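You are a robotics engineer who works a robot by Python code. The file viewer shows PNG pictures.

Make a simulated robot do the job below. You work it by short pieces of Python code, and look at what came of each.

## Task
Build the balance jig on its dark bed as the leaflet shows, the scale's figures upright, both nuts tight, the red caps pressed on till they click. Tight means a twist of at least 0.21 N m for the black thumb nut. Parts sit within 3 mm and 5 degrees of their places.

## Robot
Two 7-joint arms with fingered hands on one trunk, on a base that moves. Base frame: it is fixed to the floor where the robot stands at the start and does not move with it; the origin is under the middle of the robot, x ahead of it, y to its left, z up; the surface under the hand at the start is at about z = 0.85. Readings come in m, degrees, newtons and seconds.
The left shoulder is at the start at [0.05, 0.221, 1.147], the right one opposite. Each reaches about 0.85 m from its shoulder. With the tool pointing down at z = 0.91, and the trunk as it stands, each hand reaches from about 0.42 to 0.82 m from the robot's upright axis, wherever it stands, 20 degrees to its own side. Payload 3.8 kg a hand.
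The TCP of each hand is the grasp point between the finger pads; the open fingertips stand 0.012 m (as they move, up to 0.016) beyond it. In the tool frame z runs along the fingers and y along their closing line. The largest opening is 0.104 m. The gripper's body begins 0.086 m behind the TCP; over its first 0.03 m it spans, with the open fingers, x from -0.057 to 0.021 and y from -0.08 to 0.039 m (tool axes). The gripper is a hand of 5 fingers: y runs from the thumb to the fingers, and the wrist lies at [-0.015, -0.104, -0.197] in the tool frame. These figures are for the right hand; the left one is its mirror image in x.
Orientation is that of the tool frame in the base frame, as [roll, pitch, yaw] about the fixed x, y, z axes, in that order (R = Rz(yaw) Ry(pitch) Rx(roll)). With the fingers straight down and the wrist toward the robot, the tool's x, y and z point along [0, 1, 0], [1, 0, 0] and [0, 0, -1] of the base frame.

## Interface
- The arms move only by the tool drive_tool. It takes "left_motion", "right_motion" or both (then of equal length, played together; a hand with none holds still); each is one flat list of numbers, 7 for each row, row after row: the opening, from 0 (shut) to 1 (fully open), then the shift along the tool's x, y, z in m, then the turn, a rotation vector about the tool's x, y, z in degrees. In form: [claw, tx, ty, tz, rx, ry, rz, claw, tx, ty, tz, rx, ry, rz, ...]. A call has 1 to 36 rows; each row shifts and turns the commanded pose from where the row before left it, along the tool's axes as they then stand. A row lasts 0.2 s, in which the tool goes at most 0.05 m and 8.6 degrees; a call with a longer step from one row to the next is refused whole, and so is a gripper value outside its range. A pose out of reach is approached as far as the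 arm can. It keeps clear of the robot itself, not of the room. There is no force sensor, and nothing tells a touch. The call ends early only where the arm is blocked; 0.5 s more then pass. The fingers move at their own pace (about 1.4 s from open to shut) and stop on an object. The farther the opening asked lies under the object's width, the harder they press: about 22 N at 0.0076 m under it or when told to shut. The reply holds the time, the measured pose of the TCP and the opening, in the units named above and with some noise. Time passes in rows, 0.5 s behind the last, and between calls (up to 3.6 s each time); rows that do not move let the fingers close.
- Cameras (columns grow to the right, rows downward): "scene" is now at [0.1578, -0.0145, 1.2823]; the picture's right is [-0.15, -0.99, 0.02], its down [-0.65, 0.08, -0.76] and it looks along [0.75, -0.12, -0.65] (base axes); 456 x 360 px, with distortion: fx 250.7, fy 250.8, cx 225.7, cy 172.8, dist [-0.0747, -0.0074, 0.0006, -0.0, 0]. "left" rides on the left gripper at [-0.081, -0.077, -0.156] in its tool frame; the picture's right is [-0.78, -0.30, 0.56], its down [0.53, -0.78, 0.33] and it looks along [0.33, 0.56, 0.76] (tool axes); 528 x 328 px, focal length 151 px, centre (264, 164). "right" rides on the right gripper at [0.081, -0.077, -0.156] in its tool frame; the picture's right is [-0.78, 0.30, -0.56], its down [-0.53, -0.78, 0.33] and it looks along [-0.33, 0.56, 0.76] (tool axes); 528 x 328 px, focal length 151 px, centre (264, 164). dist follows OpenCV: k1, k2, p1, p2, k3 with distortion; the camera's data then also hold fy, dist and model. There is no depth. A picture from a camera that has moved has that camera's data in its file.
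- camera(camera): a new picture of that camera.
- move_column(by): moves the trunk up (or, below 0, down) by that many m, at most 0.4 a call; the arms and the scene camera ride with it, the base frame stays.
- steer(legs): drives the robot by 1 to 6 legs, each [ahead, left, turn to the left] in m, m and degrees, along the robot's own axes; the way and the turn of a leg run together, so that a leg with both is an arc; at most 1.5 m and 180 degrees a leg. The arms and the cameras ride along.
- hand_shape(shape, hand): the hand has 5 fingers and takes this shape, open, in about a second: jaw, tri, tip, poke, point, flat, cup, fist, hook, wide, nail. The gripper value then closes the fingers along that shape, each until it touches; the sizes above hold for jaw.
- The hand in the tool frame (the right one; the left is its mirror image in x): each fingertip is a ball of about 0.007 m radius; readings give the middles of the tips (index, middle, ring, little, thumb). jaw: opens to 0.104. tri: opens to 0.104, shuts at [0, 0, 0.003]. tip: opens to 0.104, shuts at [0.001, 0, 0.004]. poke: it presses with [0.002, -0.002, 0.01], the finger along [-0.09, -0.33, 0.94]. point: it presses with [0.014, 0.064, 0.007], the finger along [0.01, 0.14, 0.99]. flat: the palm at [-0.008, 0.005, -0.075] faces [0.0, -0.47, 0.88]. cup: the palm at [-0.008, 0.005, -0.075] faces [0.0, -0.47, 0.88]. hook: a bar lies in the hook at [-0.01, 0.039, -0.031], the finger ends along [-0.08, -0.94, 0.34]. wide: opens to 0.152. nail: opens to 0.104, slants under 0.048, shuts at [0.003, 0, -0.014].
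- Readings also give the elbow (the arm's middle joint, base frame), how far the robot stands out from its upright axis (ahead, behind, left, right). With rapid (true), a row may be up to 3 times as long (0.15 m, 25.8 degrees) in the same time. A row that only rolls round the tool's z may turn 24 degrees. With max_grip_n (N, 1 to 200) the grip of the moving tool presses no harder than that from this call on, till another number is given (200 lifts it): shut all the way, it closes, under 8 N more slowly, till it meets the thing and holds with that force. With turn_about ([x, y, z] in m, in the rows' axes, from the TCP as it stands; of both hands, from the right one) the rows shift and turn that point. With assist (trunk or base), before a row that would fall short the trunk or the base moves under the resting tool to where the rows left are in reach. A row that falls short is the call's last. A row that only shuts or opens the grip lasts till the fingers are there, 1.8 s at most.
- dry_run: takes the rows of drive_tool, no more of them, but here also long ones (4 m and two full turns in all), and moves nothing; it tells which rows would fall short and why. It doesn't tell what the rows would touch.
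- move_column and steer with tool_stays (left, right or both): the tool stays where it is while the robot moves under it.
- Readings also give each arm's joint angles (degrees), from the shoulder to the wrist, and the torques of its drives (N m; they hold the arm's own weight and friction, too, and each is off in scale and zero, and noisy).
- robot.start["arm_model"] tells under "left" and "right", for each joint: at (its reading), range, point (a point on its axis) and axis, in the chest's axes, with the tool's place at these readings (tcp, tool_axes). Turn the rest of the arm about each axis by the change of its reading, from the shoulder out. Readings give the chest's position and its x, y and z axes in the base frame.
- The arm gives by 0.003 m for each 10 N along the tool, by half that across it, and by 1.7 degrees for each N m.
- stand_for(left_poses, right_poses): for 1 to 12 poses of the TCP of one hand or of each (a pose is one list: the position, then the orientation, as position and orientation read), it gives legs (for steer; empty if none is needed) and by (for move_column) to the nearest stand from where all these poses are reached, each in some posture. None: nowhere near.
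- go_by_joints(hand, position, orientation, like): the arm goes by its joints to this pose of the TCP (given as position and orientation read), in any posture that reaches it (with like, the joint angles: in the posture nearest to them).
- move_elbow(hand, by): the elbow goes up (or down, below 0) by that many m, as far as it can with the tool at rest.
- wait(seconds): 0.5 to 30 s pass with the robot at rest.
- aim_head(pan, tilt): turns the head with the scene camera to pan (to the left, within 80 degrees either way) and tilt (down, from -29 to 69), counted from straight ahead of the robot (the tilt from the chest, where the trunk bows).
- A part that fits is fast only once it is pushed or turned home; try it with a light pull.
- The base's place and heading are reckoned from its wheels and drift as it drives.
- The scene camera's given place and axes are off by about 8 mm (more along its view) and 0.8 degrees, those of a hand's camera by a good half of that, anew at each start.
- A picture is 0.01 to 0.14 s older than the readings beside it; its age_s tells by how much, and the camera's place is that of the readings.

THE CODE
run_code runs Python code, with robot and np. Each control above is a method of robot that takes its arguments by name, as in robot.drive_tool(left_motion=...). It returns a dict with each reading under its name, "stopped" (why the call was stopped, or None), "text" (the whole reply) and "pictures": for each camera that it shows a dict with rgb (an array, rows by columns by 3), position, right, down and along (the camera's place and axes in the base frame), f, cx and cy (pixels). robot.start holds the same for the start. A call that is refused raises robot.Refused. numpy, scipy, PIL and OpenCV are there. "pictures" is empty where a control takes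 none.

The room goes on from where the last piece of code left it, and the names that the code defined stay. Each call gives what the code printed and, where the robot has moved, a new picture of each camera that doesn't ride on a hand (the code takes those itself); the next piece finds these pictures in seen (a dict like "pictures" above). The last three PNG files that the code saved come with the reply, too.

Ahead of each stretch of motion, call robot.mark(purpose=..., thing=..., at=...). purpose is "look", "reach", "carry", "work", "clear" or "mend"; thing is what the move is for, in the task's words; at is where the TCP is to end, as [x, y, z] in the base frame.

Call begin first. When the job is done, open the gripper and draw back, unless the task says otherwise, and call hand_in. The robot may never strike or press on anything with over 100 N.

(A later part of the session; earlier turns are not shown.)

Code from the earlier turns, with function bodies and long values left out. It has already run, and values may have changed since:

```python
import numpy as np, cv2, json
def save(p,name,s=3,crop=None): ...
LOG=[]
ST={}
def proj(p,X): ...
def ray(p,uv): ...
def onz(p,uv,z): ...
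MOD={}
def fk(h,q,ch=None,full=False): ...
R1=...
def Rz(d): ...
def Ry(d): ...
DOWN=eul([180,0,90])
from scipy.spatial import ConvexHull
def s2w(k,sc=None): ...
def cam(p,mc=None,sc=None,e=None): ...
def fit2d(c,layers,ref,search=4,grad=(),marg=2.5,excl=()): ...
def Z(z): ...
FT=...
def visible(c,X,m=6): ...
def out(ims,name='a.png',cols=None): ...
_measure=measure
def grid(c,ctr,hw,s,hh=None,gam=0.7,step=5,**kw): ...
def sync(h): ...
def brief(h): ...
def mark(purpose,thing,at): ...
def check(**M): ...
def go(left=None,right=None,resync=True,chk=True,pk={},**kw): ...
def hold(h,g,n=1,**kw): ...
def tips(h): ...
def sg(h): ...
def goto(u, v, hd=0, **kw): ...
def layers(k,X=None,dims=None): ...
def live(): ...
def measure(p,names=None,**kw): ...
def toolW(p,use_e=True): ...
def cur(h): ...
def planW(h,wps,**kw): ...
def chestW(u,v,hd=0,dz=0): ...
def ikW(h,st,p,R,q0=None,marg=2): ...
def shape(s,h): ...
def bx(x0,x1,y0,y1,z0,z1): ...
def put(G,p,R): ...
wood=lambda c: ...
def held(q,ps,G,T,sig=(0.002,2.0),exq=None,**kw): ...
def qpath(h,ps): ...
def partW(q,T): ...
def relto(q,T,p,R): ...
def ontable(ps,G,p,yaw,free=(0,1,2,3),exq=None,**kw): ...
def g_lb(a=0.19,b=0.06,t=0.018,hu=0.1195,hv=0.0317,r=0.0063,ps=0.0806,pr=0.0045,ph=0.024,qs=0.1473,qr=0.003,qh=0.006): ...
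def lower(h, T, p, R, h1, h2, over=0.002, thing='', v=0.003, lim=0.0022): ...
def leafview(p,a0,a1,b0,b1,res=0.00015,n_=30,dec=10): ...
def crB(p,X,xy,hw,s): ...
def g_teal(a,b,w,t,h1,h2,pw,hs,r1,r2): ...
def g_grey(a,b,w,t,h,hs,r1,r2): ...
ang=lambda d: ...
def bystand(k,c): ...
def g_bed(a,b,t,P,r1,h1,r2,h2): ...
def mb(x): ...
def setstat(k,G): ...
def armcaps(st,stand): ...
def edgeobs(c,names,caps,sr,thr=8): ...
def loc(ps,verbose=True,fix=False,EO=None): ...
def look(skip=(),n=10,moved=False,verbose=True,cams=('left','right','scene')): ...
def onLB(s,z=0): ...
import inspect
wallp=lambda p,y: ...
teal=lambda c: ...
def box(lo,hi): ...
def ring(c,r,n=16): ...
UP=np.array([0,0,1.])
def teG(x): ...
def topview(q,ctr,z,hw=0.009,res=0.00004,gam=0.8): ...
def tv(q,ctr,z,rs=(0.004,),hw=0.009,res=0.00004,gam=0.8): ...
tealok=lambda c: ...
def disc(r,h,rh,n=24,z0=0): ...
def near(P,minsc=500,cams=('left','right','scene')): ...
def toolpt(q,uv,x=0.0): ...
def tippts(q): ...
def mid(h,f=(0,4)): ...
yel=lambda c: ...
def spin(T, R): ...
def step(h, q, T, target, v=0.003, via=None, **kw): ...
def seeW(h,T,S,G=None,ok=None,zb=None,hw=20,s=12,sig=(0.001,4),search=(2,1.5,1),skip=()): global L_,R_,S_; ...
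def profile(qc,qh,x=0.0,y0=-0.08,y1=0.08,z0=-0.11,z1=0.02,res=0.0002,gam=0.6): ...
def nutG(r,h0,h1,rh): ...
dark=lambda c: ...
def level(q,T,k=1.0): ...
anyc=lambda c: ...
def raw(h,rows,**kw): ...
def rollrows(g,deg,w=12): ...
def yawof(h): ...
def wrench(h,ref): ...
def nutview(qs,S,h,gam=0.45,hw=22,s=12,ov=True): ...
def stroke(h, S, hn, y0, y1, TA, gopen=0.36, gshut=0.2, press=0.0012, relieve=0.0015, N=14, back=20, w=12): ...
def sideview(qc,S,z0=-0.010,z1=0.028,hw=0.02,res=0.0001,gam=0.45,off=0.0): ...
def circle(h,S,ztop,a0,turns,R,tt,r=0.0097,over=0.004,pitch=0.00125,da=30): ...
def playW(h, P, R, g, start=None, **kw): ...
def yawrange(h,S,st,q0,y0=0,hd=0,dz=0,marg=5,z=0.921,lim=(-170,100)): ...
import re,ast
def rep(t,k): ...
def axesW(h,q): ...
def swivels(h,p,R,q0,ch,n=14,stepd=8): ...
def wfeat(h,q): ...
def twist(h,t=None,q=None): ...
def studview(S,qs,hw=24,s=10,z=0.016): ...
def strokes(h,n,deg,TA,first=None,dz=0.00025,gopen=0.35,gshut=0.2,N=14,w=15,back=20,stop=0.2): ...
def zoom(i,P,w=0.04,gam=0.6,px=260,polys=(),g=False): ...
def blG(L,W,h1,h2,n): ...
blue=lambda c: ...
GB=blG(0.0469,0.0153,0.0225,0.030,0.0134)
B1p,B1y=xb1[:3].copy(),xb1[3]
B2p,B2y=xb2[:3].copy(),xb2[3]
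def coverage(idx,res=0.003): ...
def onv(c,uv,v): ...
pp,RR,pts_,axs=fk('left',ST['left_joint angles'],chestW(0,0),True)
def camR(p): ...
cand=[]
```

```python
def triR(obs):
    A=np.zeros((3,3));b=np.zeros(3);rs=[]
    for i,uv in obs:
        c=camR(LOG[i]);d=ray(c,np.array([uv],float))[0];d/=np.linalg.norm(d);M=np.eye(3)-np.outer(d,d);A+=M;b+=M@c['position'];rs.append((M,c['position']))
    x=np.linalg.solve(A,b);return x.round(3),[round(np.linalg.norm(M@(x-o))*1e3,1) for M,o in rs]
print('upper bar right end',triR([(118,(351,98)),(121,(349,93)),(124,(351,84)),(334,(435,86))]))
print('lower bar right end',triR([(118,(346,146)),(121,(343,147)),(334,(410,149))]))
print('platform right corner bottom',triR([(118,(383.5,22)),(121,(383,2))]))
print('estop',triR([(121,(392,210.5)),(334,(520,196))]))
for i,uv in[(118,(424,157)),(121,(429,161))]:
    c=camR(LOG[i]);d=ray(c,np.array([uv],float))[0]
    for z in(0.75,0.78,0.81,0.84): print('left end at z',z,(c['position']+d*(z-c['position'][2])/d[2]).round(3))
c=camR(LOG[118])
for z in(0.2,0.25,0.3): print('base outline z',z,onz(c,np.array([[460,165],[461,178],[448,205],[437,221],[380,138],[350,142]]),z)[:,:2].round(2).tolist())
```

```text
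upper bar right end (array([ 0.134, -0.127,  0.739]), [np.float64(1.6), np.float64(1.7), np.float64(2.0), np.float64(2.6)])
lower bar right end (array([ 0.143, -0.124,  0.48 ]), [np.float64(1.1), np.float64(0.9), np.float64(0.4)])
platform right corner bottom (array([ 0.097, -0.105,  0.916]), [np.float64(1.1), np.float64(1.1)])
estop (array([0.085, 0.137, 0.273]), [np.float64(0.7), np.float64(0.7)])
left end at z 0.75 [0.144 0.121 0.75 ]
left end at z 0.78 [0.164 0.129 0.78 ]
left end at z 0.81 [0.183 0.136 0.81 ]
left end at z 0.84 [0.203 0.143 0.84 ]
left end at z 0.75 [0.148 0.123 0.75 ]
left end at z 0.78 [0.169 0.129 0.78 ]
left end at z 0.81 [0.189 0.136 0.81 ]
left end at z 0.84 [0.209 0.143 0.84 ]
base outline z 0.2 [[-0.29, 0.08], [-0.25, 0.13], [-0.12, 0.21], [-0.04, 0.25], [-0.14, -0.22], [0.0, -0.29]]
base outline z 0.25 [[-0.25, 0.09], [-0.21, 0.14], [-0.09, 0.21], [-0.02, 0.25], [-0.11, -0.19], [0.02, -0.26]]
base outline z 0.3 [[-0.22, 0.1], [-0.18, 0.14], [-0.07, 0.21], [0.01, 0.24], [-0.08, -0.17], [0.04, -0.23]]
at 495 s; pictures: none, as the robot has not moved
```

```python
from scipy.optimize import minimize
def hull_eq(P): return ConvexHull(np.array(P,float)).equations
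def prism(uz,v0,v1): return [[u,v,z] for u,z in uz for v in(v0,v1)]
OBS={'panel':prism([(0.683,0.853),(0.688,0.853),(0.842,1.113),(0.837,1.116)],0.024,-0.402),
     'wedge':prism([(0.69,0.853),(0.867,0.853),(0.803,1.052)],-0.057,-0.318),
     'plate':prism([(0.683,0.8515),(0.876,0.8515),(0.876,0.8555),(0.683,0.8555)],0.027,-0.402),
     'wall':prism([(0.972,0),(1.5,0),(1.5,2.5),(0.972,2.5)],2,-2),
     'table':prism([(0.345,0.80),(0.968,0.80),(0.968,0.8515),(0.345,0.8515)],0.645,-0.455)}
def mkobs(P):
    P=np.array(P,float);H=ConvexHull(P);E=set()
    for s_ in H.simplices:
        for a,b in((0,1),(1,2),(0,2)): E.add(tuple(sorted((s_[a],s_[b]))))
    E=np.array(list(E));return H.equations,P[E[:,0]],P[E[:,1]]
OB={k:mkobs(v) for k,v in OBS.items()}
def sdist(X,ob):
    eq,A,B=ob;d=X@eq[:,:3].T+eq[:,3];m=d.max(1);j=d.argmax(1)
    Y=X-m[:,None]*eq[j,:3];ins=(Y@eq[:,:3].T+eq[:,3]).max(1)<1e-7
    AB=B-A;t=np.clip(((X[:,None]-A)*AB).sum(2)/(AB*AB).sum(1),0,1);e=np.linalg.norm(X[:,None]-(A+t[...,None]*AB),axis=2).min(1)
    return np.where(ins|(m<0),m,e)
def seg(a,b,r1,r2=None,n=4):
    r2=r1 if r2 is None else r2;t=np.linspace(0,1,n)[:,None];return np.c_[np.array(a)*(1-t)+np.array(b)*t,r1*(1-t)+r2*t]
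def handS(h,w=0.03):   # spheres of the hand in a fingertip pinch, right-hand x mirrored for the left
    y=w/2+0.007;k=(y-0.021)*0.5
    S=[seg([0.001,y+0.006,-0.008],[0.001,y+0.009,-0.012],0.008,n=2),seg([0.001,y+0.009,-0.012],[0.006,0.036+k,-0.034],0.0085),seg([0.006,0.036+k,-0.034],[0.012,0.025,-0.078],0.0095,0.011),
       seg([0,-y-0.008,-0.013],[0.003,-0.037-k,-0.05],0.009,0.011),seg([0.003,-0.035-k,-0.058],[0.0,-0.028,-0.09],0.017,0.02)]
    for x,dz in((-0.009,0),(-0.025,-0.005),(-0.039,-0.011)):
        S+=[seg([x,-0.004,-0.047+dz],[x,0.012,-0.036+dz],0.0085,n=3),seg([x,0.012,-0.036+dz],[x,0.028,-0.045+dz],0.009,n=3),seg([x,0.028,-0.045+dz],[x,0.024,-0.08],0.0095,0.012,n=3)]
    for x in(0.003,-0.017,-0.038): S.append(seg([x,0.018,-0.088],[x*0.6-0.006,-0.055,-0.135],0.02,0.024,n=5))
    S+=[seg([-0.015,-0.06,-0.145],[-0.015,-0.085,-0.175],0.036,n=3),seg([0.085,-0.082,-0.165],[0.085,-0.082,-0.165],0.027,n=1),seg([0.07,-0.09,-0.17],[0.0,-0.085,-0.175],0.014)]
    S=np.vstack(S);S[:,0]*=sg(h);return S
def armS(h,q,ch,w=0.03):
    pp,RR,P,axs=fk(h,q,ch,True);S=handS(h,w);X=np.c_[pp+S[:,:3]@RR.T,S[:,3]];wr=P[5]
    el=P[3];A=[seg(wr-axs[5]*0.022,wr+axs[5]*0.022,0.036,n=3),seg(wr,el,0.028,0.036,n=12),seg(el-axs[3]*0.02,el+axs[3]*0.02,0.056,n=2),seg(el,P[1],0.045,0.055,n=6)]
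    return np.vstack([X]+A),len(X)
def clear(h,q,ch,w=0.03,obs=None,detail=False):
    S,n=armS(h,q,ch,w);D={k:sdist(S[:,:3],o)-S[:,3] for k,o in (obs or OB).items()}
    if detail: return {k:(round(d.min()*1e3),int(d.argmin())) for k,d in D.items()}
    return D
print(sg('left'),sg('right'),len(handS('left')))
def basemaxu(hd): return 0.345-0.012-max(x*np.cos(np.radians(hd))-y*np.sin(np.radians(hd)) for x in(0.152,-0.152) for y in(0.127,-0.127))
C4=np.array([0.929,-0.186,0.8515])
def search(h,tipT,target,tiltmax,seeds=12,rng=np.random.default_rng(0)):
    m=MOD[h];lo=m['rng'][:,0]+6;hi=m['rng'][:,1]-6;lo[3]=18;res=[]
    for s_ in range(seeds):
        x0=np.r_[rng.uniform(lo,hi)*0.3+0.7*np.array([80,110,-80,50,90,-60,-20]),rng.uniform(-90,-50),rng.uniform(0,0.2),rng.uniform(-0.1,0.1),0]
        sc=np.r_[[50]*7,50,0.2,0.2,0.02]
        def ch_(x): return chestW(basemaxu(x[7]),x[8],x[7],x[9])
        def eq(y): x=y*sc;pp,RR,_,_=fk(h,x[:7],ch_(x),True);return (pp+RR@tipT-target)*20
        def ineq(y):
            x=y*sc;D=clear(h,x[:7],ch_(x));pp,RR,_,_=fk(h,x[:7],ch_(x),True)
            t=D.pop('table');return np.r_[(np.concatenate(list(D.values()))-x[10])*20,(t-0.004)*20,np.sin(np.radians(tiltmax))-RR[2,1],np.sin(np.radians(tiltmax))+RR[2,1]]
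        b=list(zip(np.r_[lo,-95,-0.05,-0.03,-0.2]/sc,np.r_[hi,0,0.2,0.22,0.03]/sc))
        r=minimize(lambda y:-y[10],x0/sc,method='SLSQP',bounds=b,constraints=[dict(type='eq',fun=eq),dict(type='ineq',fun=ineq)],options=dict(maxiter=60))
        x=r.x*sc
        if np.abs(eq(r.x)).max()<0.02 and ineq(r.x).min()>-0.02: res.append(x)
    res.sort(key=lambda x:-x[10])
    for x in res[:4]:
        ch=chestW(basemaxu(x[7]),x[8],x[7],x[9]);pp,RR,P,_=fk(h,x[:7],ch,True)
        print('clr %.0f'%(x[10]*1e3),x[:7].round(),'hd',round(x[7]),'base',round(basemaxu(x[7]),3),x[8].round(2),'dz',x[9].round(2),'y',RR[:,1].round(2),'z',RR[:,2].round(2),'wrist',P[5].round(3),'elbow',P[3].round(2),clear(h,x[:7],ch,detail=True))
    return res
import time as _t;t0=_t.time()
res=search('left',np.array([0,0,0.003]),C4+Z(0.0085),8,seeds=5);print(_t.time()-t0)
```

```text
-1 1 68
clr 2 [ 103.  112. -141.   63.  158.  -42. -120.] hd -90 base 0.206 -0.03 dz 0.16 y [-0.42 -0.89 -0.14] z [ 0.26  0.03 -0.96] wrist [ 0.934 -0.104  1.071] elbow [0.7  0.01 1.28] {'panel': (2, 75), 'wedge': (2, 63), 'plate': (29, 3), 'wall': (2, 70), 'table': (7, 0)}
clr -8 [ 77. 100. -95.  64. 148. -38. -69.] hd -90 base 0.206 0.2 dz 0.0 y [-0.04 -0.99  0.14] z [ 0.06 -0.14 -0.99] wrist [ 0.935 -0.055  1.044] elbow [0.72 0.17 1.15] {'panel': (-8, 76), 'wedge': (-8, 63), 'plate': (46, 0), 'wall': (-8, 55), 'table': (11, 10)}
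clr -21 [  7.  95. -19.  76. 101. -26.  14.] hd -74 base 0.169 0.13 dz -0.02 y [ 0.69 -0.71  0.14] z [-0.04 -0.23 -0.97] wrist [ 0.877 -0.055  1.037] elbow [0.68 0.19 1.13] {'panel': (-21, 74), 'wedge': (-19, 63), 'plate': (28, 10), 'wall': (-21, 55), 'table': (11, 10)}
clr -63 [ 115.  141. -132.  106.    6.  -74.  155.] hd -95 base 0.193 -0.04 dz 0.08 y [0.63 0.76 0.14] z [ 0.53 -0.3  -0.79] wrist [ 0.748 -0.198  0.995] elbow [0.63 0.07 1.14] {'panel': (-29, 62), 'wedge': (-63, 60), 'plate': (17, 39), 'wall': (22, 2), 'table': (8, 10)}
8.0723397731781
at 495 s; pictures: none, as the robot has not moved
```

```python
_handS=handS
def handOpen(h,w,kind):
    S=_handS(h,0.03);S[:,0]*=sg(h);body=S[45:] if False else None
    y=0.058 if kind=='tri' else 0.083;zt=0.004 if kind=='tri' else -0.013
    L=[]
    xs=[(0.008,0),(-0.009,0)] if kind=='tri' else [(0.007,0),(-0.011,0),(-0.028,-0.004),(-0.044,-0.02)]
    for x,dz in xs: L+=[seg([x,y+0.003,zt-0.008+dz],[x,y+0.006,zt-0.016+dz],0.008,n=2),seg([x,y+0.006,zt-0.016+dz],[x,(y+0.0) if kind=='tri' else 0.066,-0.042+dz/2],0.0088,n=3),seg([x,y if kind=='tri' else 0.066,-0.042],[x,0.025,-0.078],0.0095,0.011)]
    L+=[seg([0,-y-0.001,zt-0.01],[0.003,-0.047,-0.055],0.009,0.011),seg([0.003,-0.04,-0.06],[0.0,-0.028,-0.09],0.017,0.02)]
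    if kind=='tri':
        for x,dz in((-0.025,-0.005),(-0.039,-0.011)): L+=[seg([x,-0.004,-0.047+dz],[x,0.012,-0.036+dz],0.0085,n=3),seg([x,0.012,-0.036+dz],[x,0.028,-0.045+dz],0.009,n=3),seg([x,0.028,-0.045+dz],[x,0.024,-0.08],0.0095,0.012,n=3)]
    S=np.vstack(L+[S[-23:]]);S[:,0]*=sg(h);return S
for kind,tipT in(('tri',[0.0005,0.058-0.0165,0.004]),('wide',[0.002,0.083-0.0165,-0.013]),('wide',[0.0195,0.083-0.0165,-0.015])):
    handS=lambda h,w=0.03,kind=kind:handOpen(h,w,kind)
    print(kind,tipT);res=search('left',np.array(tipT),C4+Z(0.008),1,seeds=6)
handS=_handS
```

```text
tri [0.0005, 0.0415, 0.004]
clr -21 [-60. 136. -23.  73. -87. -28. -94.] hd -67 base 0.156 0.04 dz 0.11 y [ 0.81 -0.58 -0.02] z [-0.18 -0.22 -0.96] wrist [ 0.853 -0.046  1.051] elbow [ 0.65 -0.01  1.31] {'panel': (-21, 72), 'wedge': (-21, 18), 'plate': (6, 18), 'wall': (5, 54), 'table': (5, 9)}
clr -33 [ -8. 135. -76. 113. 131.  26.  61.] hd -86 base 0.196 -0.04 dz 0.02 y [ 0.99 -0.11 -0.02] z [-0.05 -0.3  -0.95] wrist [ 0.795 -0.097  1.05 ] elbow [ 0.65 -0.12  1.34] {'panel': (-33, 67), 'wedge': (-33, 61), 'plate': (6, 18), 'wall': (10, 11), 'table': (5, 9)}
clr -39 [ 39. 103. -74.  99.  43. -54.  85.] hd -82 base 0.186 0.01 dz 0.1 y [ 0.93 -0.36 -0.02] z [ 0.11  0.32 -0.94] wrist [ 0.776 -0.186  1.056] elbow [0.7  0.04 1.28] {'panel': (-35, 61), 'wedge': (-39, 60), 'plate': (6, 18), 'wall': (12, 11), 'table': (4, 0)}
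clr -50 [ 87.  39. -84.  46.  42. -76. 115.] hd -64 base 0.152 0.2 dz -0.02 y [0.87 0.5  0.02] z [ 0.18 -0.28 -0.94] wrist [ 0.759 -0.19   1.042] elbow [0.62 0.11 1.08] {'panel': (-35, 61), 'wedge': (-50, 59), 'plate': (3, 18), 'wall': (14, 2), 'table': (5, 9)}
wide [0.002, 0.0665, -0.013]
clr 7 [ 91.  49. -97.  31. 130. -46. -85.] hd -59 base 0.146 0.2 dz -0.03 y [-0.22 -0.98  0.02] z [ 0.39 -0.1  -0.91] wrist [ 0.905 -0.003  1.03 ] elbow [0.64 0.19 1.08] {'panel': (7, 73), 'wedge': (21, 62), 'plate': (28, 2), 'wall': (7, 36), 'table': (4, 0)}
clr 7 [ 11.  40.  55.  75.  50. -76. -78.] hd -86 base 0.196 0.2 dz 0.01 y [-0.22 -0.98  0.02] z [ 0.39 -0.1  -0.91] wrist [ 0.905 -0.003  1.03 ] elbow [0.63 0.15 0.95] {'panel': (7, 74), 'wedge': (21, 62), 'plate': (28, 2), 'wall': (7, 36), 'table': (4, 0)}
clr 7 [-24.  49.  43.  67.  85. -44. -78.] hd -91 base 0.203 0.2 dz 0.11 y [-0.2  -0.98  0.02] z [ 0.39 -0.09 -0.91] wrist [ 0.901 -0.003  1.03 ] elbow [0.66 0.21 1.1 ] {'panel': (10, 73), 'wedge': (19, 62), 'plate': (29, 2), 'wall': (7, 32), 'table': (4, 0)}
clr -19 [  93.  134. -127.   82.  -26.   21.   76.] hd -95 base 0.193 0.01 dz 0.1 y [ 0.02 -1.   -0.02] z [ 0.35  0.02 -0.94] wrist [ 0.873 -0.019  1.04 ] elbow [0.65 0.11 1.24] {'panel': (-19, 72), 'wedge': (-13, 62), 'plate': (34, 2), 'wall': (4, 32), 'table': (4, 0)}
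wide [0.0195, 0.0665, -0.015]
clr -2 [ 69.  60. -83.  26. 144. -56. -58.] hd -72 base 0.166 0.2 dz 0.08 y [ 0.21 -0.98  0.02] z [-0.25 -0.07 -0.97] wrist [ 0.933 -0.007  1.034] elbow [0.66 0.15 1.15] {'panel': (-2, 74), 'wedge': (-2, 62), 'plate': (6, 36), 'wall': (-2, 29), 'table': (8, 18)}
clr -22 [ 55.  49. -33.  53.  65. -55. -10.] hd -62 base 0.15 0.2 dz 0.03 y [ 0.49 -0.87 -0.01] z [-0.05 -0.01 -1.  ] wrist [ 0.851 -0.037  1.045] elbow [0.63 0.21 1.06] {'panel': (-22, 72), 'wedge': (-22, 64), 'plate': (7, 36), 'wall': (0, 29), 'table': (7, 9)}
clr -25 [ 107.  107. -141.   79.  117.  -11.  -15.] hd -90 base 0.206 0.16 dz 0.15 y [ 0.51 -0.86 -0.  ] z [-0.1  -0.05 -0.99] wrist [ 0.855 -0.032  1.042] elbow [0.71 0.17 1.26] {'panel': (-25, 72), 'wedge': (-25, 37), 'plate': (6, 36), 'wall': (-2, 29), 'table': (7, 9)}
clr -25 [ 75.  79. -97.  68.  99. -23.  -9.] hd -75 base 0.171 0.2 dz 0.09 y [ 0.36 -0.93  0.01] z [ 0.08  0.02 -1.  ] wrist [ 0.849 -0.032  1.039] elbow [0.69 0.21 1.2 ] {'panel': (-25, 62), 'wedge': (-25, 64), 'plate': (0, 36), 'wall': (6, 29), 'table': (4, 36)}
at 495 s; pictures: none, as the robot has not moved
```

```python
def leanY(R,deg): return R@Ry(deg)
qL=[75,50,-60,80,70,-60,0];qR=[83,50,-80,95,-125,60,-130]
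for st in[(0.19,0.08),(0.19,0.14),(0.19,0.2)]:
    print(st,'R B1',ikW('right',st,B1p+Z(0.021),Rz(34.2)@DOWN,qR))
    print('   L B2 along',ikW('left',st,B2p+Z(0.024),Rz(-14.2)@DOWN,qL))
    for ln in(15,22,28):
        R=Rz(-104.2)@DOWN@Ry(ln);print('   L B2 across',ln,R[:,2].round(2),ikW('left',st,B2p+Z(0.021),R,qL))
BF=np.array([0.5289,0.0789,0.873]);BN=np.array([0.4541,0.0783,0.873])
for st in[(0.0,0.03),(0.0,0.08),(0.02,0.12),(0.05,0.12)]:
    print(st)
    for nm,P in(('far',BF),('near',BN)):
        print('  ',nm,'R',ikW('right',st,P+Z(0.021),DOWN,qR),'L0 lean',ikW('left',st,P+Z(0.021),DOWN@Ry(22),qL),'L-90',ikW('left',st,P+Z(0.024),Rz(-90)@DOWN,qL))
```

```text
(0.19, 0.08) R B1 ([86, -2, -84, 53, -119, 54, -154], np.float64(0.1))
   L B2 along ([80, 16, -68, 57, 51, -60, 26], np.float64(0.1))
   L B2 across 15 [ 0.25 -0.06 -0.97] ([90, -3, -59, 4, 98, -77, -110], np.float64(26.4))
   L B2 across 22 [ 0.36 -0.09 -0.93] ([86, 3, -59, 16, 98, -72, -109], np.float64(4.8))
   L B2 across 28 [ 0.46 -0.12 -0.88] ([80, 12, -59, 34, 98, -66, -105], np.float64(0.0))
(0.19, 0.14) R B1 ([85, 10, -84, 66, -118, 54, -154], np.float64(0.1))
   L B2 along ([81, 7, -69, 50, 48, -59, 29], np.float64(0.0))
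   L B2 across 15 [ 0.25 -0.06 -0.97] ([89, -8, -59, 4, 96, -74, -106], np.float64(34.0))
   L B2 across 22 [ 0.36 -0.09 -0.93] ([88, -7, -59, 6, 98, -69, -110], np.float64(13.6))
   L B2 across 28 [ 0.46 -0.12 -0.88] ([82, 3, -60, 27, 96, -63, -104], np.float64(0.1))
(0.19, 0.2) R B1 ([85, 20, -83, 74, -116, 54, -156], np.float64(0.0))
   L B2 along ([84, -6, -70, 35, 47, -57, 29], np.float64(0.1))
   L B2 across 15 [ 0.25 -0.06 -0.97] ([84, -5, -62, 22, 94, -69, -93], np.float64(45.4))
   L B2 across 22 [ 0.36 -0.09 -0.93] ([88, -13, -59, 4, 96, -65, -107], np.float64(26.6))
   L B2 across 28 [ 0.46 -0.12 -0.88] ([88, -13, -58, 5, 97, -61, -111], np.float64(7.1))
(0.0, 0.03)
   far R ([85, 18, -85, 97, -139, 85, -101], np.float64(0.1)) L0 lean ([77, 21, -77, 100, 29, -104, 60], np.float64(0.2)) L-90 ([74, 33, -63, 84, 95, -74, -48], np.float64(0.0))
   near R ([83, 20, -86, 112, -141, 94, -92], np.float64(0.0)) L0 lean ([75, 24, -79, 115, 29, -113, 68], np.float64(0.1)) L-90 ([69, 43, -64, 104, 93, -70, -37], np.float64(0.0))
(0.0, 0.08)
   far R ([84, 27, -84, 104, -138, 84, -103], np.float64(0.0)) L0 lean ([78, 12, -79, 92, 28, -105, 61], np.float64(0.0)) L-90 ([75, 27, -65, 81, 92, -72, -44], np.float64(0.0))
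   near R ([83, 30, -85, 119, -140, 92, -94], np.float64(0.1)) L0 lean ([79, 15, -84, 107, 32, -113, 73], np.float64(0.0)) L-90 ([71, 35, -66, 102, 89, -69, -32], np.float64(0.0))
(0.02, 0.12)
   far R ([84, 36, -84, 113, -138, 84, -102], np.float64(0.0)) L0 lean ([78, 5, -80, 90, 28, -108, 64], np.float64(0.0)) L-90 ([75, 23, -67, 84, 89, -70, -38], np.float64(0.1))
   near R ([82, 39, -85, 128, -140, 91, -94], np.float64(0.2)) L0 lean ([87, 7, -91, 104, 41, -112, 81], np.float64(0.0)) L-90 ([72, 31, -68, 103, 85, -68, -25], np.float64(0.0))
(0.05, 0.12)
   far R ([83, 37, -84, 119, -139, 87, -99], np.float64(0.0)) L0 lean ([77, 6, -80, 96, 27, -112, 67], np.float64(0.1)) L-90 ([74, 27, -67, 92, 88, -69, -33], np.float64(0.2))
   near R ([81, 40, -86, 133, -141, 95, -91], np.float64(0.0)) L0 lean ([90, 6, -94, 108, 46, -113, 88], np.float64(0.0)) L-90 ([70, 33, -69, 110, 82, -67, -21], np.float64(0.0))
at 495 s; pictures: none, as the robot has not moved
```

```python
p,R=cur('left');b,B=cur('right');sh=np.array([0.153,0.061,0])
RB2=Rz(B2y)@DOWN;RB1=Rz(B1y-90)@DOWN
mark('clear','black thumb nut',p+Z(0.075))
go(left=[(p+Z(0.05),R,0.37),(p+np.array([0.01,0.02,0.08]),Rz(-105)@DOWN,0.45)],pk=dict(v=0.03,blend=0.02))
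mark('reach','blue bearing blocks',B2p+Z(0.025))
go(left=[(np.array([0.60,0.03,1.0]),Rz(-50)@DOWN,0.6),(np.array([0.86,0.16,0.97])-sh,RB2,0.7)],right=[(np.array([0.64,-0.06,0.99])-sh,Rz(15)@DOWN,0.35)],pk=dict(v=0.04,blend=0.05))
shape('tip','left')
goto(0.18,0.12)
L_,R_,S_=look(moved=True);brief('left');brief('right');print(tips('left'))
save(L_,'a.png',2)
```

```text
left W [ 0.4862 -0.0966  0.9964] yaw/tilt [  -0.2    0.1 -105.3] w 0.0441 | err mm [ 0.1  0.3 -1.4] deg [-0.   0.2 -0.3] q [101   8 -86  74 116 -66 -43]
left W [0.7078 0.0983 0.9695] yaw/tilt [  0.1  -0.1 -13.9] w 0.0732 | err mm [ 0.8 -0.7 -0.5] deg [ 0.1 -0.2  0.3] q [ 111   19 -108   67   84  -52   40]
right W [ 0.4888 -0.1216  0.989 ] yaw/tilt [ 0.2 -0.1 14.7] w 0.0366 | err mm [ 1.8 -0.6 -1. ] deg [ 0.2 -0.1 -0.3] q [  93   71  -78  130 -113   71 -132]
base T [0.1843 0.1224 0.    ] hd -20.5 stopped None dt 2.8
Traceback (most recent call last):
  File "code197", line 10, in <module>
    L_,R_,S_=look(moved=True);brief('left');brief('right');print(tips('left'))
             ~~~~^^^^^^^^^^^^
  File "code87", line 74, in look
    loc(ps,verbose and sr==1,fix=not moved,EO=EO)
    ~~~^^^^^^^^^^^^^^^^^^^^^^^^^^^^^^^^^^^^^^^^^^
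  File "code87", line 40, in loc
    k=ps[0]['stand'];ob=[[(FT[n][0],uv) for (i,n),uv in OBS.items() if i==p['id'] and n in FT] for p in ps];s0=SC[k].copy();EO=EO or [None]*len(ps)
                                            ^^^^^
ValueError: too many values to unpack (expected 2)
at 504 s; pictures: scene
```

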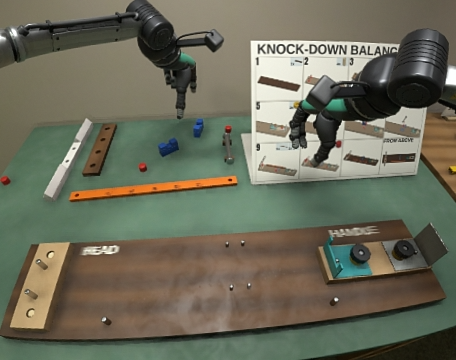

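```python
OBST={k:v for k,v in OBS.items() if isinstance(k,str)};OBS={k:v for k,v in OBS.items() if not isinstance(k,str)}
L_,R_,S_=look(moved=True);brief('left');brief('right');print(tips('left'))
save(L_,'a.png',2)
B2p,B2y=ontable([L_,S_],GB,B2p,B2y,free=(0,1,3),ok=blue,search=(2,1.5,1),show='b.png')
B1p,B1y=ontable([L_,S_],GB,B1p,B1y,free=(0,1,3),ok=blue,search=(2,1.5,1),show=False)
```

```text
stand 94 base [0.1824 0.12  ]
  left pts 0 edges 58 med 0.18 tcp off [-0.1  0.2 -0. ]
  right pts 0 edges 129 med 0.24 tcp off [-0.3 -0.   0. ]
  scene pts 0 edges 720 med 0.17
left W [0.8601 0.1621 0.9717] yaw/tilt [  0.2  -0.2 -13.9] w 0.1039 | err mm [-2.1 -0.5  1.6] deg [ 0.1 -0.2  0.2] q [ 111   19 -108   67   84  -52   40]
right W [ 0.64   -0.0587  0.9906] yaw/tilt [ 0.4 -0.4 14.5] w 0.0366 | err mm [-3.5  0.1 -0. ] deg [ 0.4 -0.2 -0.4] q [  93   71  -78  130 -113   71 -132]
[[ 0.      0.0576  0.0018]
 [ 0.009  -0.0041 -0.0469]
 [ 0.0246 -0.0069 -0.0561]
 [ 0.0372 -0.0079 -0.0624]
 [-0.0004 -0.06    0.0017]]
pos [0.8944 0.1414 0.8515] yaw -14.51 moved mm [ 0.9 -1.1  0. ] -0.26 +- [  0.4   0.3 681.3] px [[-0.04, -0.04], [0.0, 0.12]]
pos [0.8172 0.2181 0.8515] yaw 124.08 moved mm [ 1.5 -1.4  0. ] -0.12 +- [  0.3   0.3 669. ] px [[-0.03, -0.08], [-0.03, 0.21]]
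at 504 s; pictures: a.png, b.png
```

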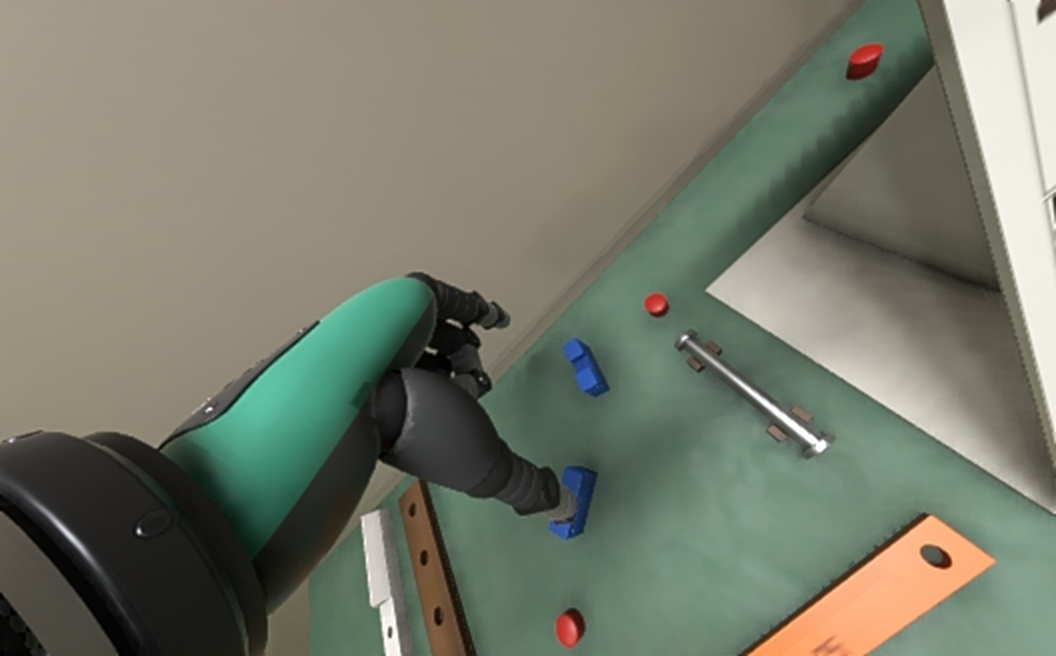

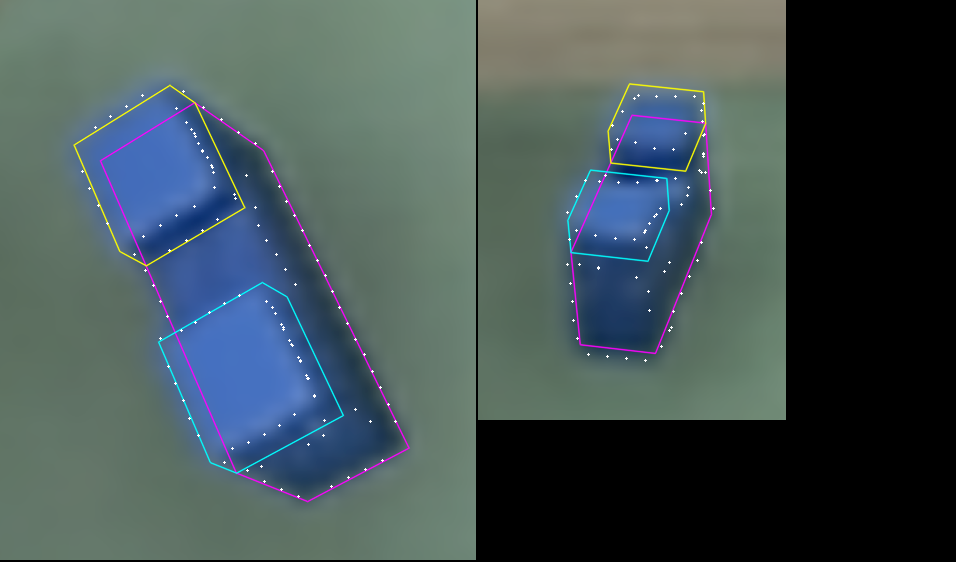

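```python
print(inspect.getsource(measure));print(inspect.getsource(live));print(len(OBS),list(OBS.items())[-5:],L_['id'])
import dis,types
used=set()
for n_,f in list(globals().items()):
    if isinstance(f,types.FunctionType) and f.__code__.co_filename.startswith('code') and int(f.__code__.co_filename[4:])<100:
        def walk(co):
            for ins in dis.get_instructions(co):
                if ins.opname=='LOAD_GLOBAL': used.add(ins.argval)
            for k in co.co_consts:
                if isinstance(k,types.CodeType): walk(k)
        walk(f.__code__)
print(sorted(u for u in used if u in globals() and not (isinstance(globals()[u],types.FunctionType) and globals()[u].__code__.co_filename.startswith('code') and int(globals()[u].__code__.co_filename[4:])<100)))
```

```text
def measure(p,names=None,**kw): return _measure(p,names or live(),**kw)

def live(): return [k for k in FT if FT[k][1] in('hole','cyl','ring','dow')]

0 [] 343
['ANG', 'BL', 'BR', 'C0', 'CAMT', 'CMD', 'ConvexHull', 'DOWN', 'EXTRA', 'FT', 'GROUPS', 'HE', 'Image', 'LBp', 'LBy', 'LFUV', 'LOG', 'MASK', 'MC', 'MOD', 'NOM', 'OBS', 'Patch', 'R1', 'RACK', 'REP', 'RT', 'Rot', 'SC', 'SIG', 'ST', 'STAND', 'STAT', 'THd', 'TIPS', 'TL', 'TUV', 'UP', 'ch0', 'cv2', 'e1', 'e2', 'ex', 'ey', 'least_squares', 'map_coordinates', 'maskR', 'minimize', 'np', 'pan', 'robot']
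at 504 s; pictures: none, as the robot has not moved
```

```python
print(live(),UP,R1 if np.size(R1)<10 else type(R1))
```

```text
['red1', 'red2', 'red3', 'barL', 'barR'] [0. 0. 1.] {'position': array([ 0.476 , -0.2729,  1.1188]), 'right': array([ 0.0895, -0.0481,  0.9948]), 'down': array([-0.5547, -0.832 ,  0.0097]), 'along': array([ 0.8273, -0.5526, -0.1012]), 'f': 150.6, 'cx': 264.0, 'cy': 164.0, 'age_s': 0.029, 'rgb': array([[[114, 149, 123],
        [115, 148, 123],
        [114, 147, 121],
        ...,
        [ 99,  92,  78],
        [ 96,  89,  75],
        [ 94,  87,  73]],

       [[116, 150, 124],
        [115, 149, 123],
        [115, 148, 122],
        ...,
        [ 99,  91,  78],
        [ 96,  89,  75],
        [ 93,  86,  72]],

       [[116, 149, 124],
        [116, 149, 123],
        [116, 148, 123],
        ...,
        [ 99,  91,  77],
        [ 96,  88,  75],
        [ 93,  86,  72]],

       ...,

       [[ 99, 123, 104],
        [ 99, 123, 104],
        [ 99, 123, 104],
        ...,
        [ 24,  23,  18],
        [ 23,  23,  18],
        [ 23,  23,  18]],

       [[100, 123, 105],
        [ 99, 123, 104],
        [ 99, 123, 104],
        ...,
        [ 23,  23,  18],
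        [ 24,  23,  18],
        [ 23,  22,  17]],

       [[100, 123, 105],
        [ 99, 123, 104],
        [ 99, 123, 104],
        ...,
        [ 23,  23,  18],
        [ 24,  23,  18],
        [ 23,  22,  17]]], shape=(328, 528, 3), dtype=uint8), 'cam': 'right', 'tag': '', 'st': {'stopped': None, 'time': 2.3, 'left_position': [0.5512, 0.1827, 1.0958], 'left_orientation': [179.9, 0.1, 89.9], 'left_width': 0.1034, 'left_shape': 'jaw', 'left_fingertips': [[-0.0057, 0.0584, 0.0033], [0.0118, 0.0592, 0.004], [0.0276, 0.0604, -0.0002], [0.0426, 0.0569, -0.0185], [0.0003, -0.058, 0.0022]], 'left_joint angles': [76.9, 38.6, -37.5, 105.4, 50.3, -105.6, 40.4], 'left_joint torques': [16.01, 1.25, 6.27, 0.9, -0.5, 0.74, -0.34], 'left_elbow': [0.2796, 0.3894, 1.0827], 'right_position': [0.6136, -0.4046, 1.1005], 'right_orientation': [159.9, 48.1, 94.1], 'right_width': 0.1035, 'right_shape': 'jaw', 'right_fingertips': [[0.0056, 0.058, 0.0023], [-0.0114, 0.0589, 0.0035], [-0.028, 0.0592, -0.0001], [-0.0428, 0.0575, -0.019], [-0.0007, -0.0591, 0.0016]], 'right_joint angles': [84.3, 70.8, -63.4, 109.8, -149.5, 68.3, -168.8], 'right_joint torques': [14.11, 1.33, 6.09, 0.01, -0.55, -0.54, 0.12], 'right_elbow': [0.1714, -0.4868, 1.131], 'trunk travel left (down, up)': [-0.225, 0.231], 'robot x, y, heading': [-0.0014, -0.0009, -0.1], 'stands out': [0.68, 0.323, 0.468, 0.56], 'chest position': [0.01, -0.0005, 1.1524], 'chest axes': [[0.99, 0.0, -0.1408], [0.0, 1.0, 0.0002], [0.1408, -0.0002, 0.99]], 'head pan, tilt': [-8.5, 32.9], "right joints allow a turn about the tool's z of": [20.0, 0.0]}, 'id': 3, 'stand': 0, '_R': array([[ 0.0895, -0.5546,  0.8273],
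       [-0.0481, -0.832 , -0.5526],
       [ 0.9948,  0.0097, -0.1012]]), 'e': array([-0.    ,  0.0003,  0.0002,  0.0002, -0.0002,  0.0001])}
at 504 s; pictures: none, as the robot has not moved
```

```python
import traceback
c=cam(L_)
for k in live():
    print(k,visible(c,FT[k][0]))
    try: print(fit2d(c,layers(k),FT[k][0],2,grad=(0,),marg=2.5))
    except Exception: traceback.print_exc();break
print(_measure.__globals__ is globals(), _measure.__code__.co_filename)
```

```text
red1 True
Traceback (most recent call last):
  File "code201", line 6, in <module>
    try: print(fit2d(c,layers(k),FT[k][0],2,grad=(0,),marg=2.5))
               ~~~~~^^^^^^^^^^^^^^^^^^^^^^^^^^^^^^^^^^^^^^^^^^^
  File "code14", line 71, in fit2d
    pt=Patch(c,polys,marg=search+1.5,ss=1,excl=excl)
  File "code14", line 45, in __init__
    s.m=np.min([sdist(q,G) for q in R_],0)<marg
                ~~~~~^^^^^
  File "code194", line 17, in sdist
    eq,A,B=ob;d=X@eq[:,:3].T+eq[:,3];m=d.max(1);j=d.argmax(1)
    ^^^^^^
ValueError: too many values to unpack (expected 3)
True code15
at 504 s; pictures: none, as the robot has not moved
```

```python
import linecache
src=''.join(linecache.getlines('code14'))
i=src.index('def sdist');j=min(k for k in(src.find('\ndef ',i+5),src.find('\nclass ',i+5)) if k>0)
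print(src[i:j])
sdist3=sdist
exec(src[i:j])
def clear(h,q,ch,w=0.03,obs=None,detail=False):
    S,n=armS(h,q,ch,w);D={k:sdist3(S[:,:3],o)-S[:,3] for k,o in (obs or OB).items()}
    if detail: return {k:(round(d.min()*1e3),int(d.argmin())) for k,d in D.items()}
    return D
# any other early function that a later piece replaced?
early={}
for n_ in range(1,100):
    for l in linecache.getlines('code%d'%n_):
        m_=re.match(r'def (\w+)',l)
        if m_: early[m_.group(1)]=n_
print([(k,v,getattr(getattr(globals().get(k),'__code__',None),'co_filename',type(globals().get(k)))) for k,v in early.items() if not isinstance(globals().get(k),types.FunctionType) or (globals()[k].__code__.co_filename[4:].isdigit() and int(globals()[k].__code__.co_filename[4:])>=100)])
L_,R_,S_=look(moved=True)
B2p,B2y=ontable([L_,S_],GB,B2p,B2y,free=(0,1,3),ok=blue,search=(2,1.5,1),show=False)
B1p,B1y=ontable([L_,S_],GB,B1p,B1y,free=(0,1,3),ok=blue,search=(2,1.5,1),show=False)
```

```text
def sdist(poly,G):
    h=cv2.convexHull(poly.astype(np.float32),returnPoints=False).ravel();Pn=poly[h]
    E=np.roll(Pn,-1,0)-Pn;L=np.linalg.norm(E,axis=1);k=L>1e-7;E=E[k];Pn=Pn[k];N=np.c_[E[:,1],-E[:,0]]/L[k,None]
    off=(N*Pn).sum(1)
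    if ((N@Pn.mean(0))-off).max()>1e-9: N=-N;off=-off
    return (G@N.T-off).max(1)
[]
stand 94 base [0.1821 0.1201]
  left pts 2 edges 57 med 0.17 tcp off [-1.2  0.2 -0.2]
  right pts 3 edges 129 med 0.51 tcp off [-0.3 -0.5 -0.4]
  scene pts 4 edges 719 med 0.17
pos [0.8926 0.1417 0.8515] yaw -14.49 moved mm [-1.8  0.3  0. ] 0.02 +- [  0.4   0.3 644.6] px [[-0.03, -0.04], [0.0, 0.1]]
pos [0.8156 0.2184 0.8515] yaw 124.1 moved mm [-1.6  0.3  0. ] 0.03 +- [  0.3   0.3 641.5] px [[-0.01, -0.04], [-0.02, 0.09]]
at 504 s; pictures: none, as the robot has not moved
```

```python
RB2=Rz(B2y)@DOWN;pg=B2p+Z(0.021)-RB2@np.array([0.0,-0.0005,0.003]);mark('reach','blue bearing block',pg)
go(left=[(pg+np.array([-0.004,0.003,0.06]),RB2,0.62),(pg+Z(0.03),RB2,0.59)],pk=dict(v=0.03,blend=0.015))
L_,R_,S_=look(verbose=False);print(tips('left')[[0,4]])
B2p,B2y=ontable([L_,S_],GB,B2p,B2y,free=(0,1,3),ok=blue,search=(2,1.5,1),show='b.png')
save(L_,'a.png',2);LC4=L_
```

```text
left W [0.8926 0.1423 0.9049] yaw/tilt [  0.1   0.2 -14.5] w 0.059 | err mm [-0.4  0.7 -0.6] deg [ 0.2  0.2 -0. ] q [ 101    9 -107   48   84  -47   33]
[[ 0.0002  0.0357  0.004 ]
 [ 0.     -0.0373  0.0028]]
pos [0.8928 0.1412 0.8515] yaw -14.58 moved mm [ 0.2 -0.5  0. ] -0.09 +- [  0.3   0.2 499.1] px [[-0.02, -0.01], [-0.0, 0.05]]
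at 505 s; pictures: scene, b.png, a.png
```

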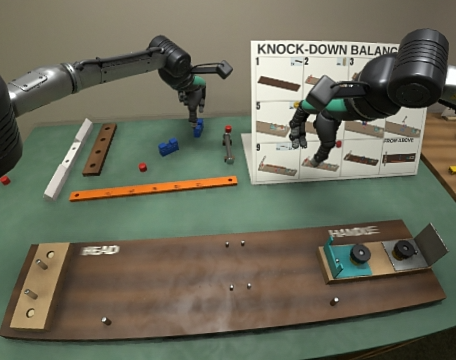

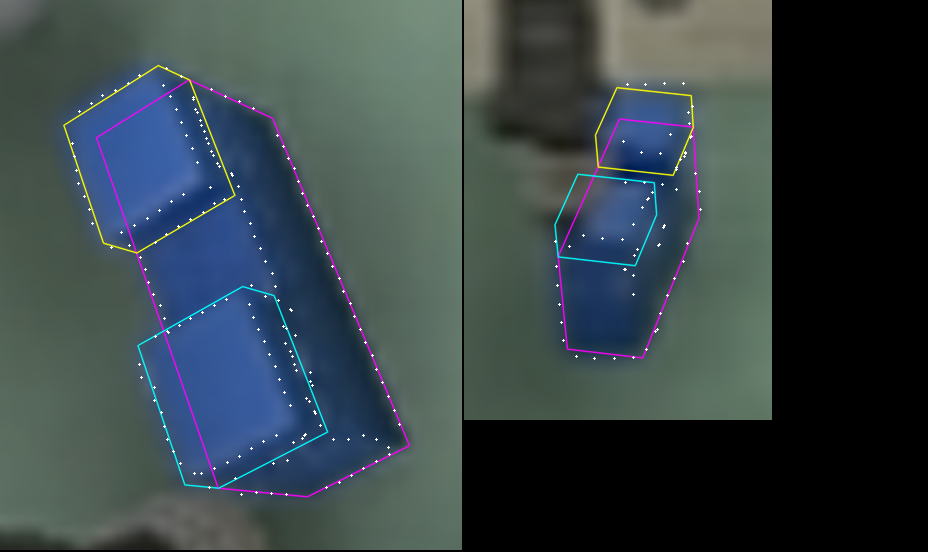

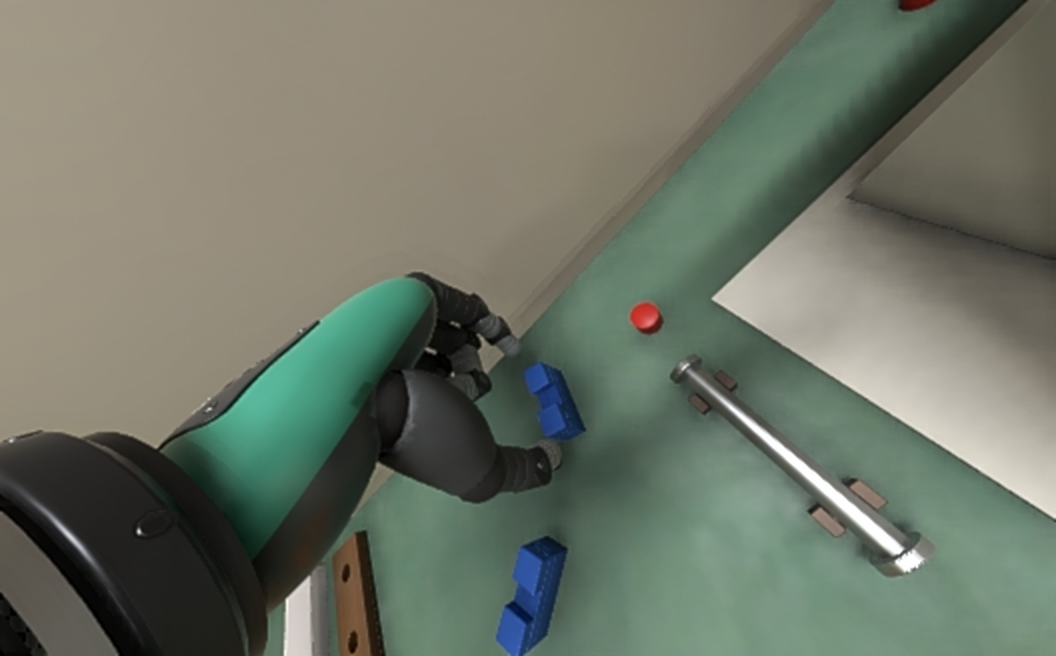

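```python
RB2=Rz(B2y)@DOWN;pg=B2p+Z(0.021)-RB2@np.array([0.0,-0.0005,0.003])
go(left=[(pg+Z(0.015),RB2,0.58),(pg,RB2,0.56)],pk=dict(v=0.012,blend=0.008))
hold('left',0.38,2,max_grip_n=14);print(tips('left')[[0,4]])
L_,R_,S_=look(verbose=False)
pb,yb=ontable([L_,S_],GB,B2p,B2y,free=(0,1,3),ok=blue,search=(2,1.5,1),show='b.png')
pw,Rw=toolW(L_);TB={'left':(Rw.T@(pb-pw),Rw.T@Rz(yb))};print(TB['left'][0])
RB1=Rz(B1y-90)@DOWN;pr=B1p+Z(0.018)-RB1@np.array([-0.0005,0.0,0.0035])
a,A=cur('left');b,B=cur('right')
wl=[(a+np.array([-0.003,0,0.07]),A),(np.array([0.80,0.28,0.985]),Rz(-25)@DOWN),(np.array([0.70,0.42,0.985]),Rz(-40)@DOWN)]
wr=[(np.array([0.69,0.09,0.985]),Rz(28)@DOWN,0.33),(pr+np.array([-0.015,-0.01,0.075]),RB1,0.3),(pr+Z(0.035),RB1,0.28)]
sync('left');sync('right');qpath('left',planW('left',wl));qpath('right',planW('right',wr));print(check(left=planW('left',wl)),check(right=planW('right',wr)))
```

```text
left W [0.8939 0.1413 0.8761] yaw/tilt [  0.   -0.2 -14.6] w 0.0593 | err mm [0.6 0.2 0.6] deg [-0.  -0.2 -0. ] q [  98    8 -109   47   84  -43   33]
left W [0.8939 0.1409 0.8765] yaw/tilt [ -0.   -0.3 -14.6] w 0.042 | err mm [ 0.6 -0.2  1. ] deg [-0.1 -0.3 -0.1] q [  99    8 -109   47   84  -43   33]
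[[-0.0001  0.0269  0.0043]
 [ 0.0005 -0.0305  0.0029]]
pos [0.8914 0.1418 0.8515] yaw -15.19 moved mm [-1.5  0.6  0. ] -0.62 +- [  0.3   0.2 491. ] px [[-0.01, -0.01], [0.02, 0.04]]
[-0.0001 -0.0027  0.0244]
n 12 min [ 101.    9. -108.   49.   84.  -56.  -16.    0.] max [ 116.   76. -104.  104.  104.  -45.   33.    0.]
n 11 min [  90.    6.  -84.   60. -116.   56. -156.    0.] max [  94.   67.  -78.  129. -114.   72. -131.    0.]
right hand would fall short: row 7, 8, 9, 10, 11 (row 7: the arm would meet the other arm; short by 0.021 m and 1.0 degrees; the last pose is in reach with the trunk moved by -0.15 m; with assist the robot looks for a place from which the rows are in reach)
right fingertips at the last pose, as now bent (base frame): [[0.867, -0.066, 0.904], [0.871, -0.082, 0.904], [0.844, -0.106, 0.963], [0.845, -0.117, 0.97], [0.819, -0.086, 0.905]]
True False
at 508 s; pictures: scene, b.png
```

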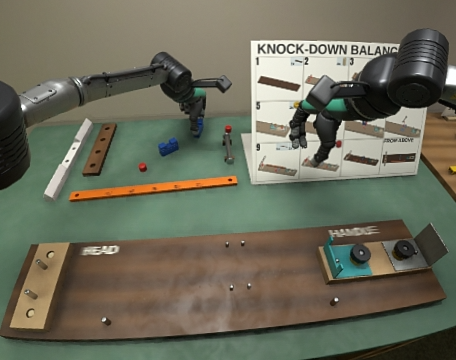

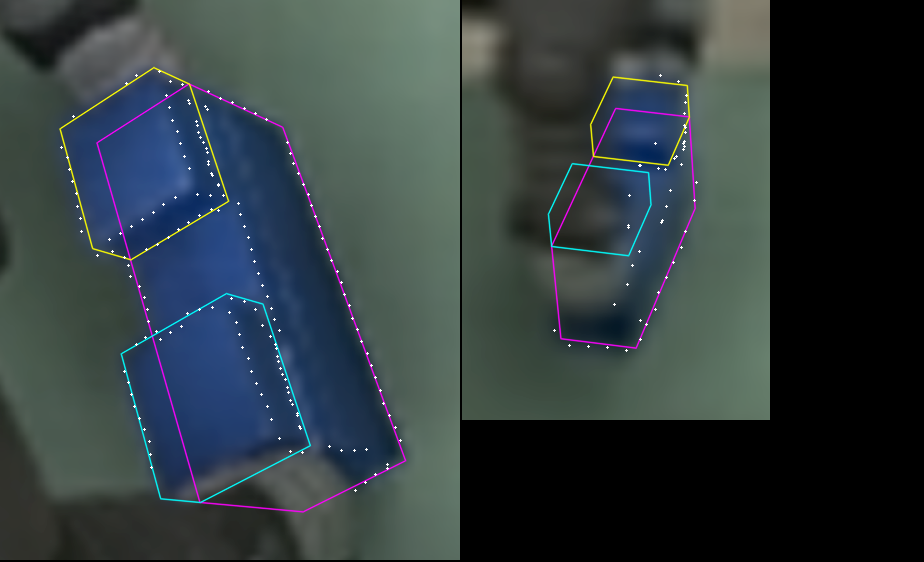

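```python
mark('carry','blue bearing block',wl[-1][0])
go(left=wl,pk=dict(v=0.04,blend=0.04))
mark('reach','blue bearing block',pr)
go(right=wr,pk=dict(v=0.04,blend=0.03))
L_,R_,S_=look();print(tips('right')[[0,1,4]])
B1p,B1y=ontable([R_,L_,S_],GB,B1p,B1y,free=(0,1,3),ok=blue,search=(2,1.5,1),show='b.png')
save(L_,'a.png',2);LSC=L_;RSC=R_;save(R_,'c.png',2)
```

```text
left W [0.6989 0.421  0.9844] yaw/tilt [  0.   -0.1 -40.2] w 0.0427 | err mm [-1.1  1.  -0.6] deg [-0.  -0.1 -0.2] q [ 112   77 -101  104  104  -56  -16]
right W [0.8164 0.2195 0.9076] yaw/tilt [-0.   0.3 34.1] w 0.0294 | err mm [ 1.   0.7 -0.4] deg [-0.1  0.2 -0. ] q [  89    5  -83   59 -114   56 -156]
stand 97 base [0.1821 0.1191]
  left pts 4 edges 176 med 0.11 tcp off [ 0.4 -1.3 -0.7]
  right pts 1 edges 118 med 0.32 tcp off [-1.   0.3 -0.1]
  scene pts 4 edges 669 med 0.17
[[ 0.0073  0.0216  0.004 ]
 [-0.0089  0.0219  0.0045]
 [-0.0003 -0.0225  0.0028]]
pos [0.8162 0.2184 0.8515] yaw 124.0 moved mm [ 0.6 -0.   0. ] -0.1 +- [  0.2   0.2 628. ] px [[0.06, -0.02], [0.03, 0.01], [-0.03, 0.11]]
at 514 s; pictures: scene, b.png, a.png, c.png
```

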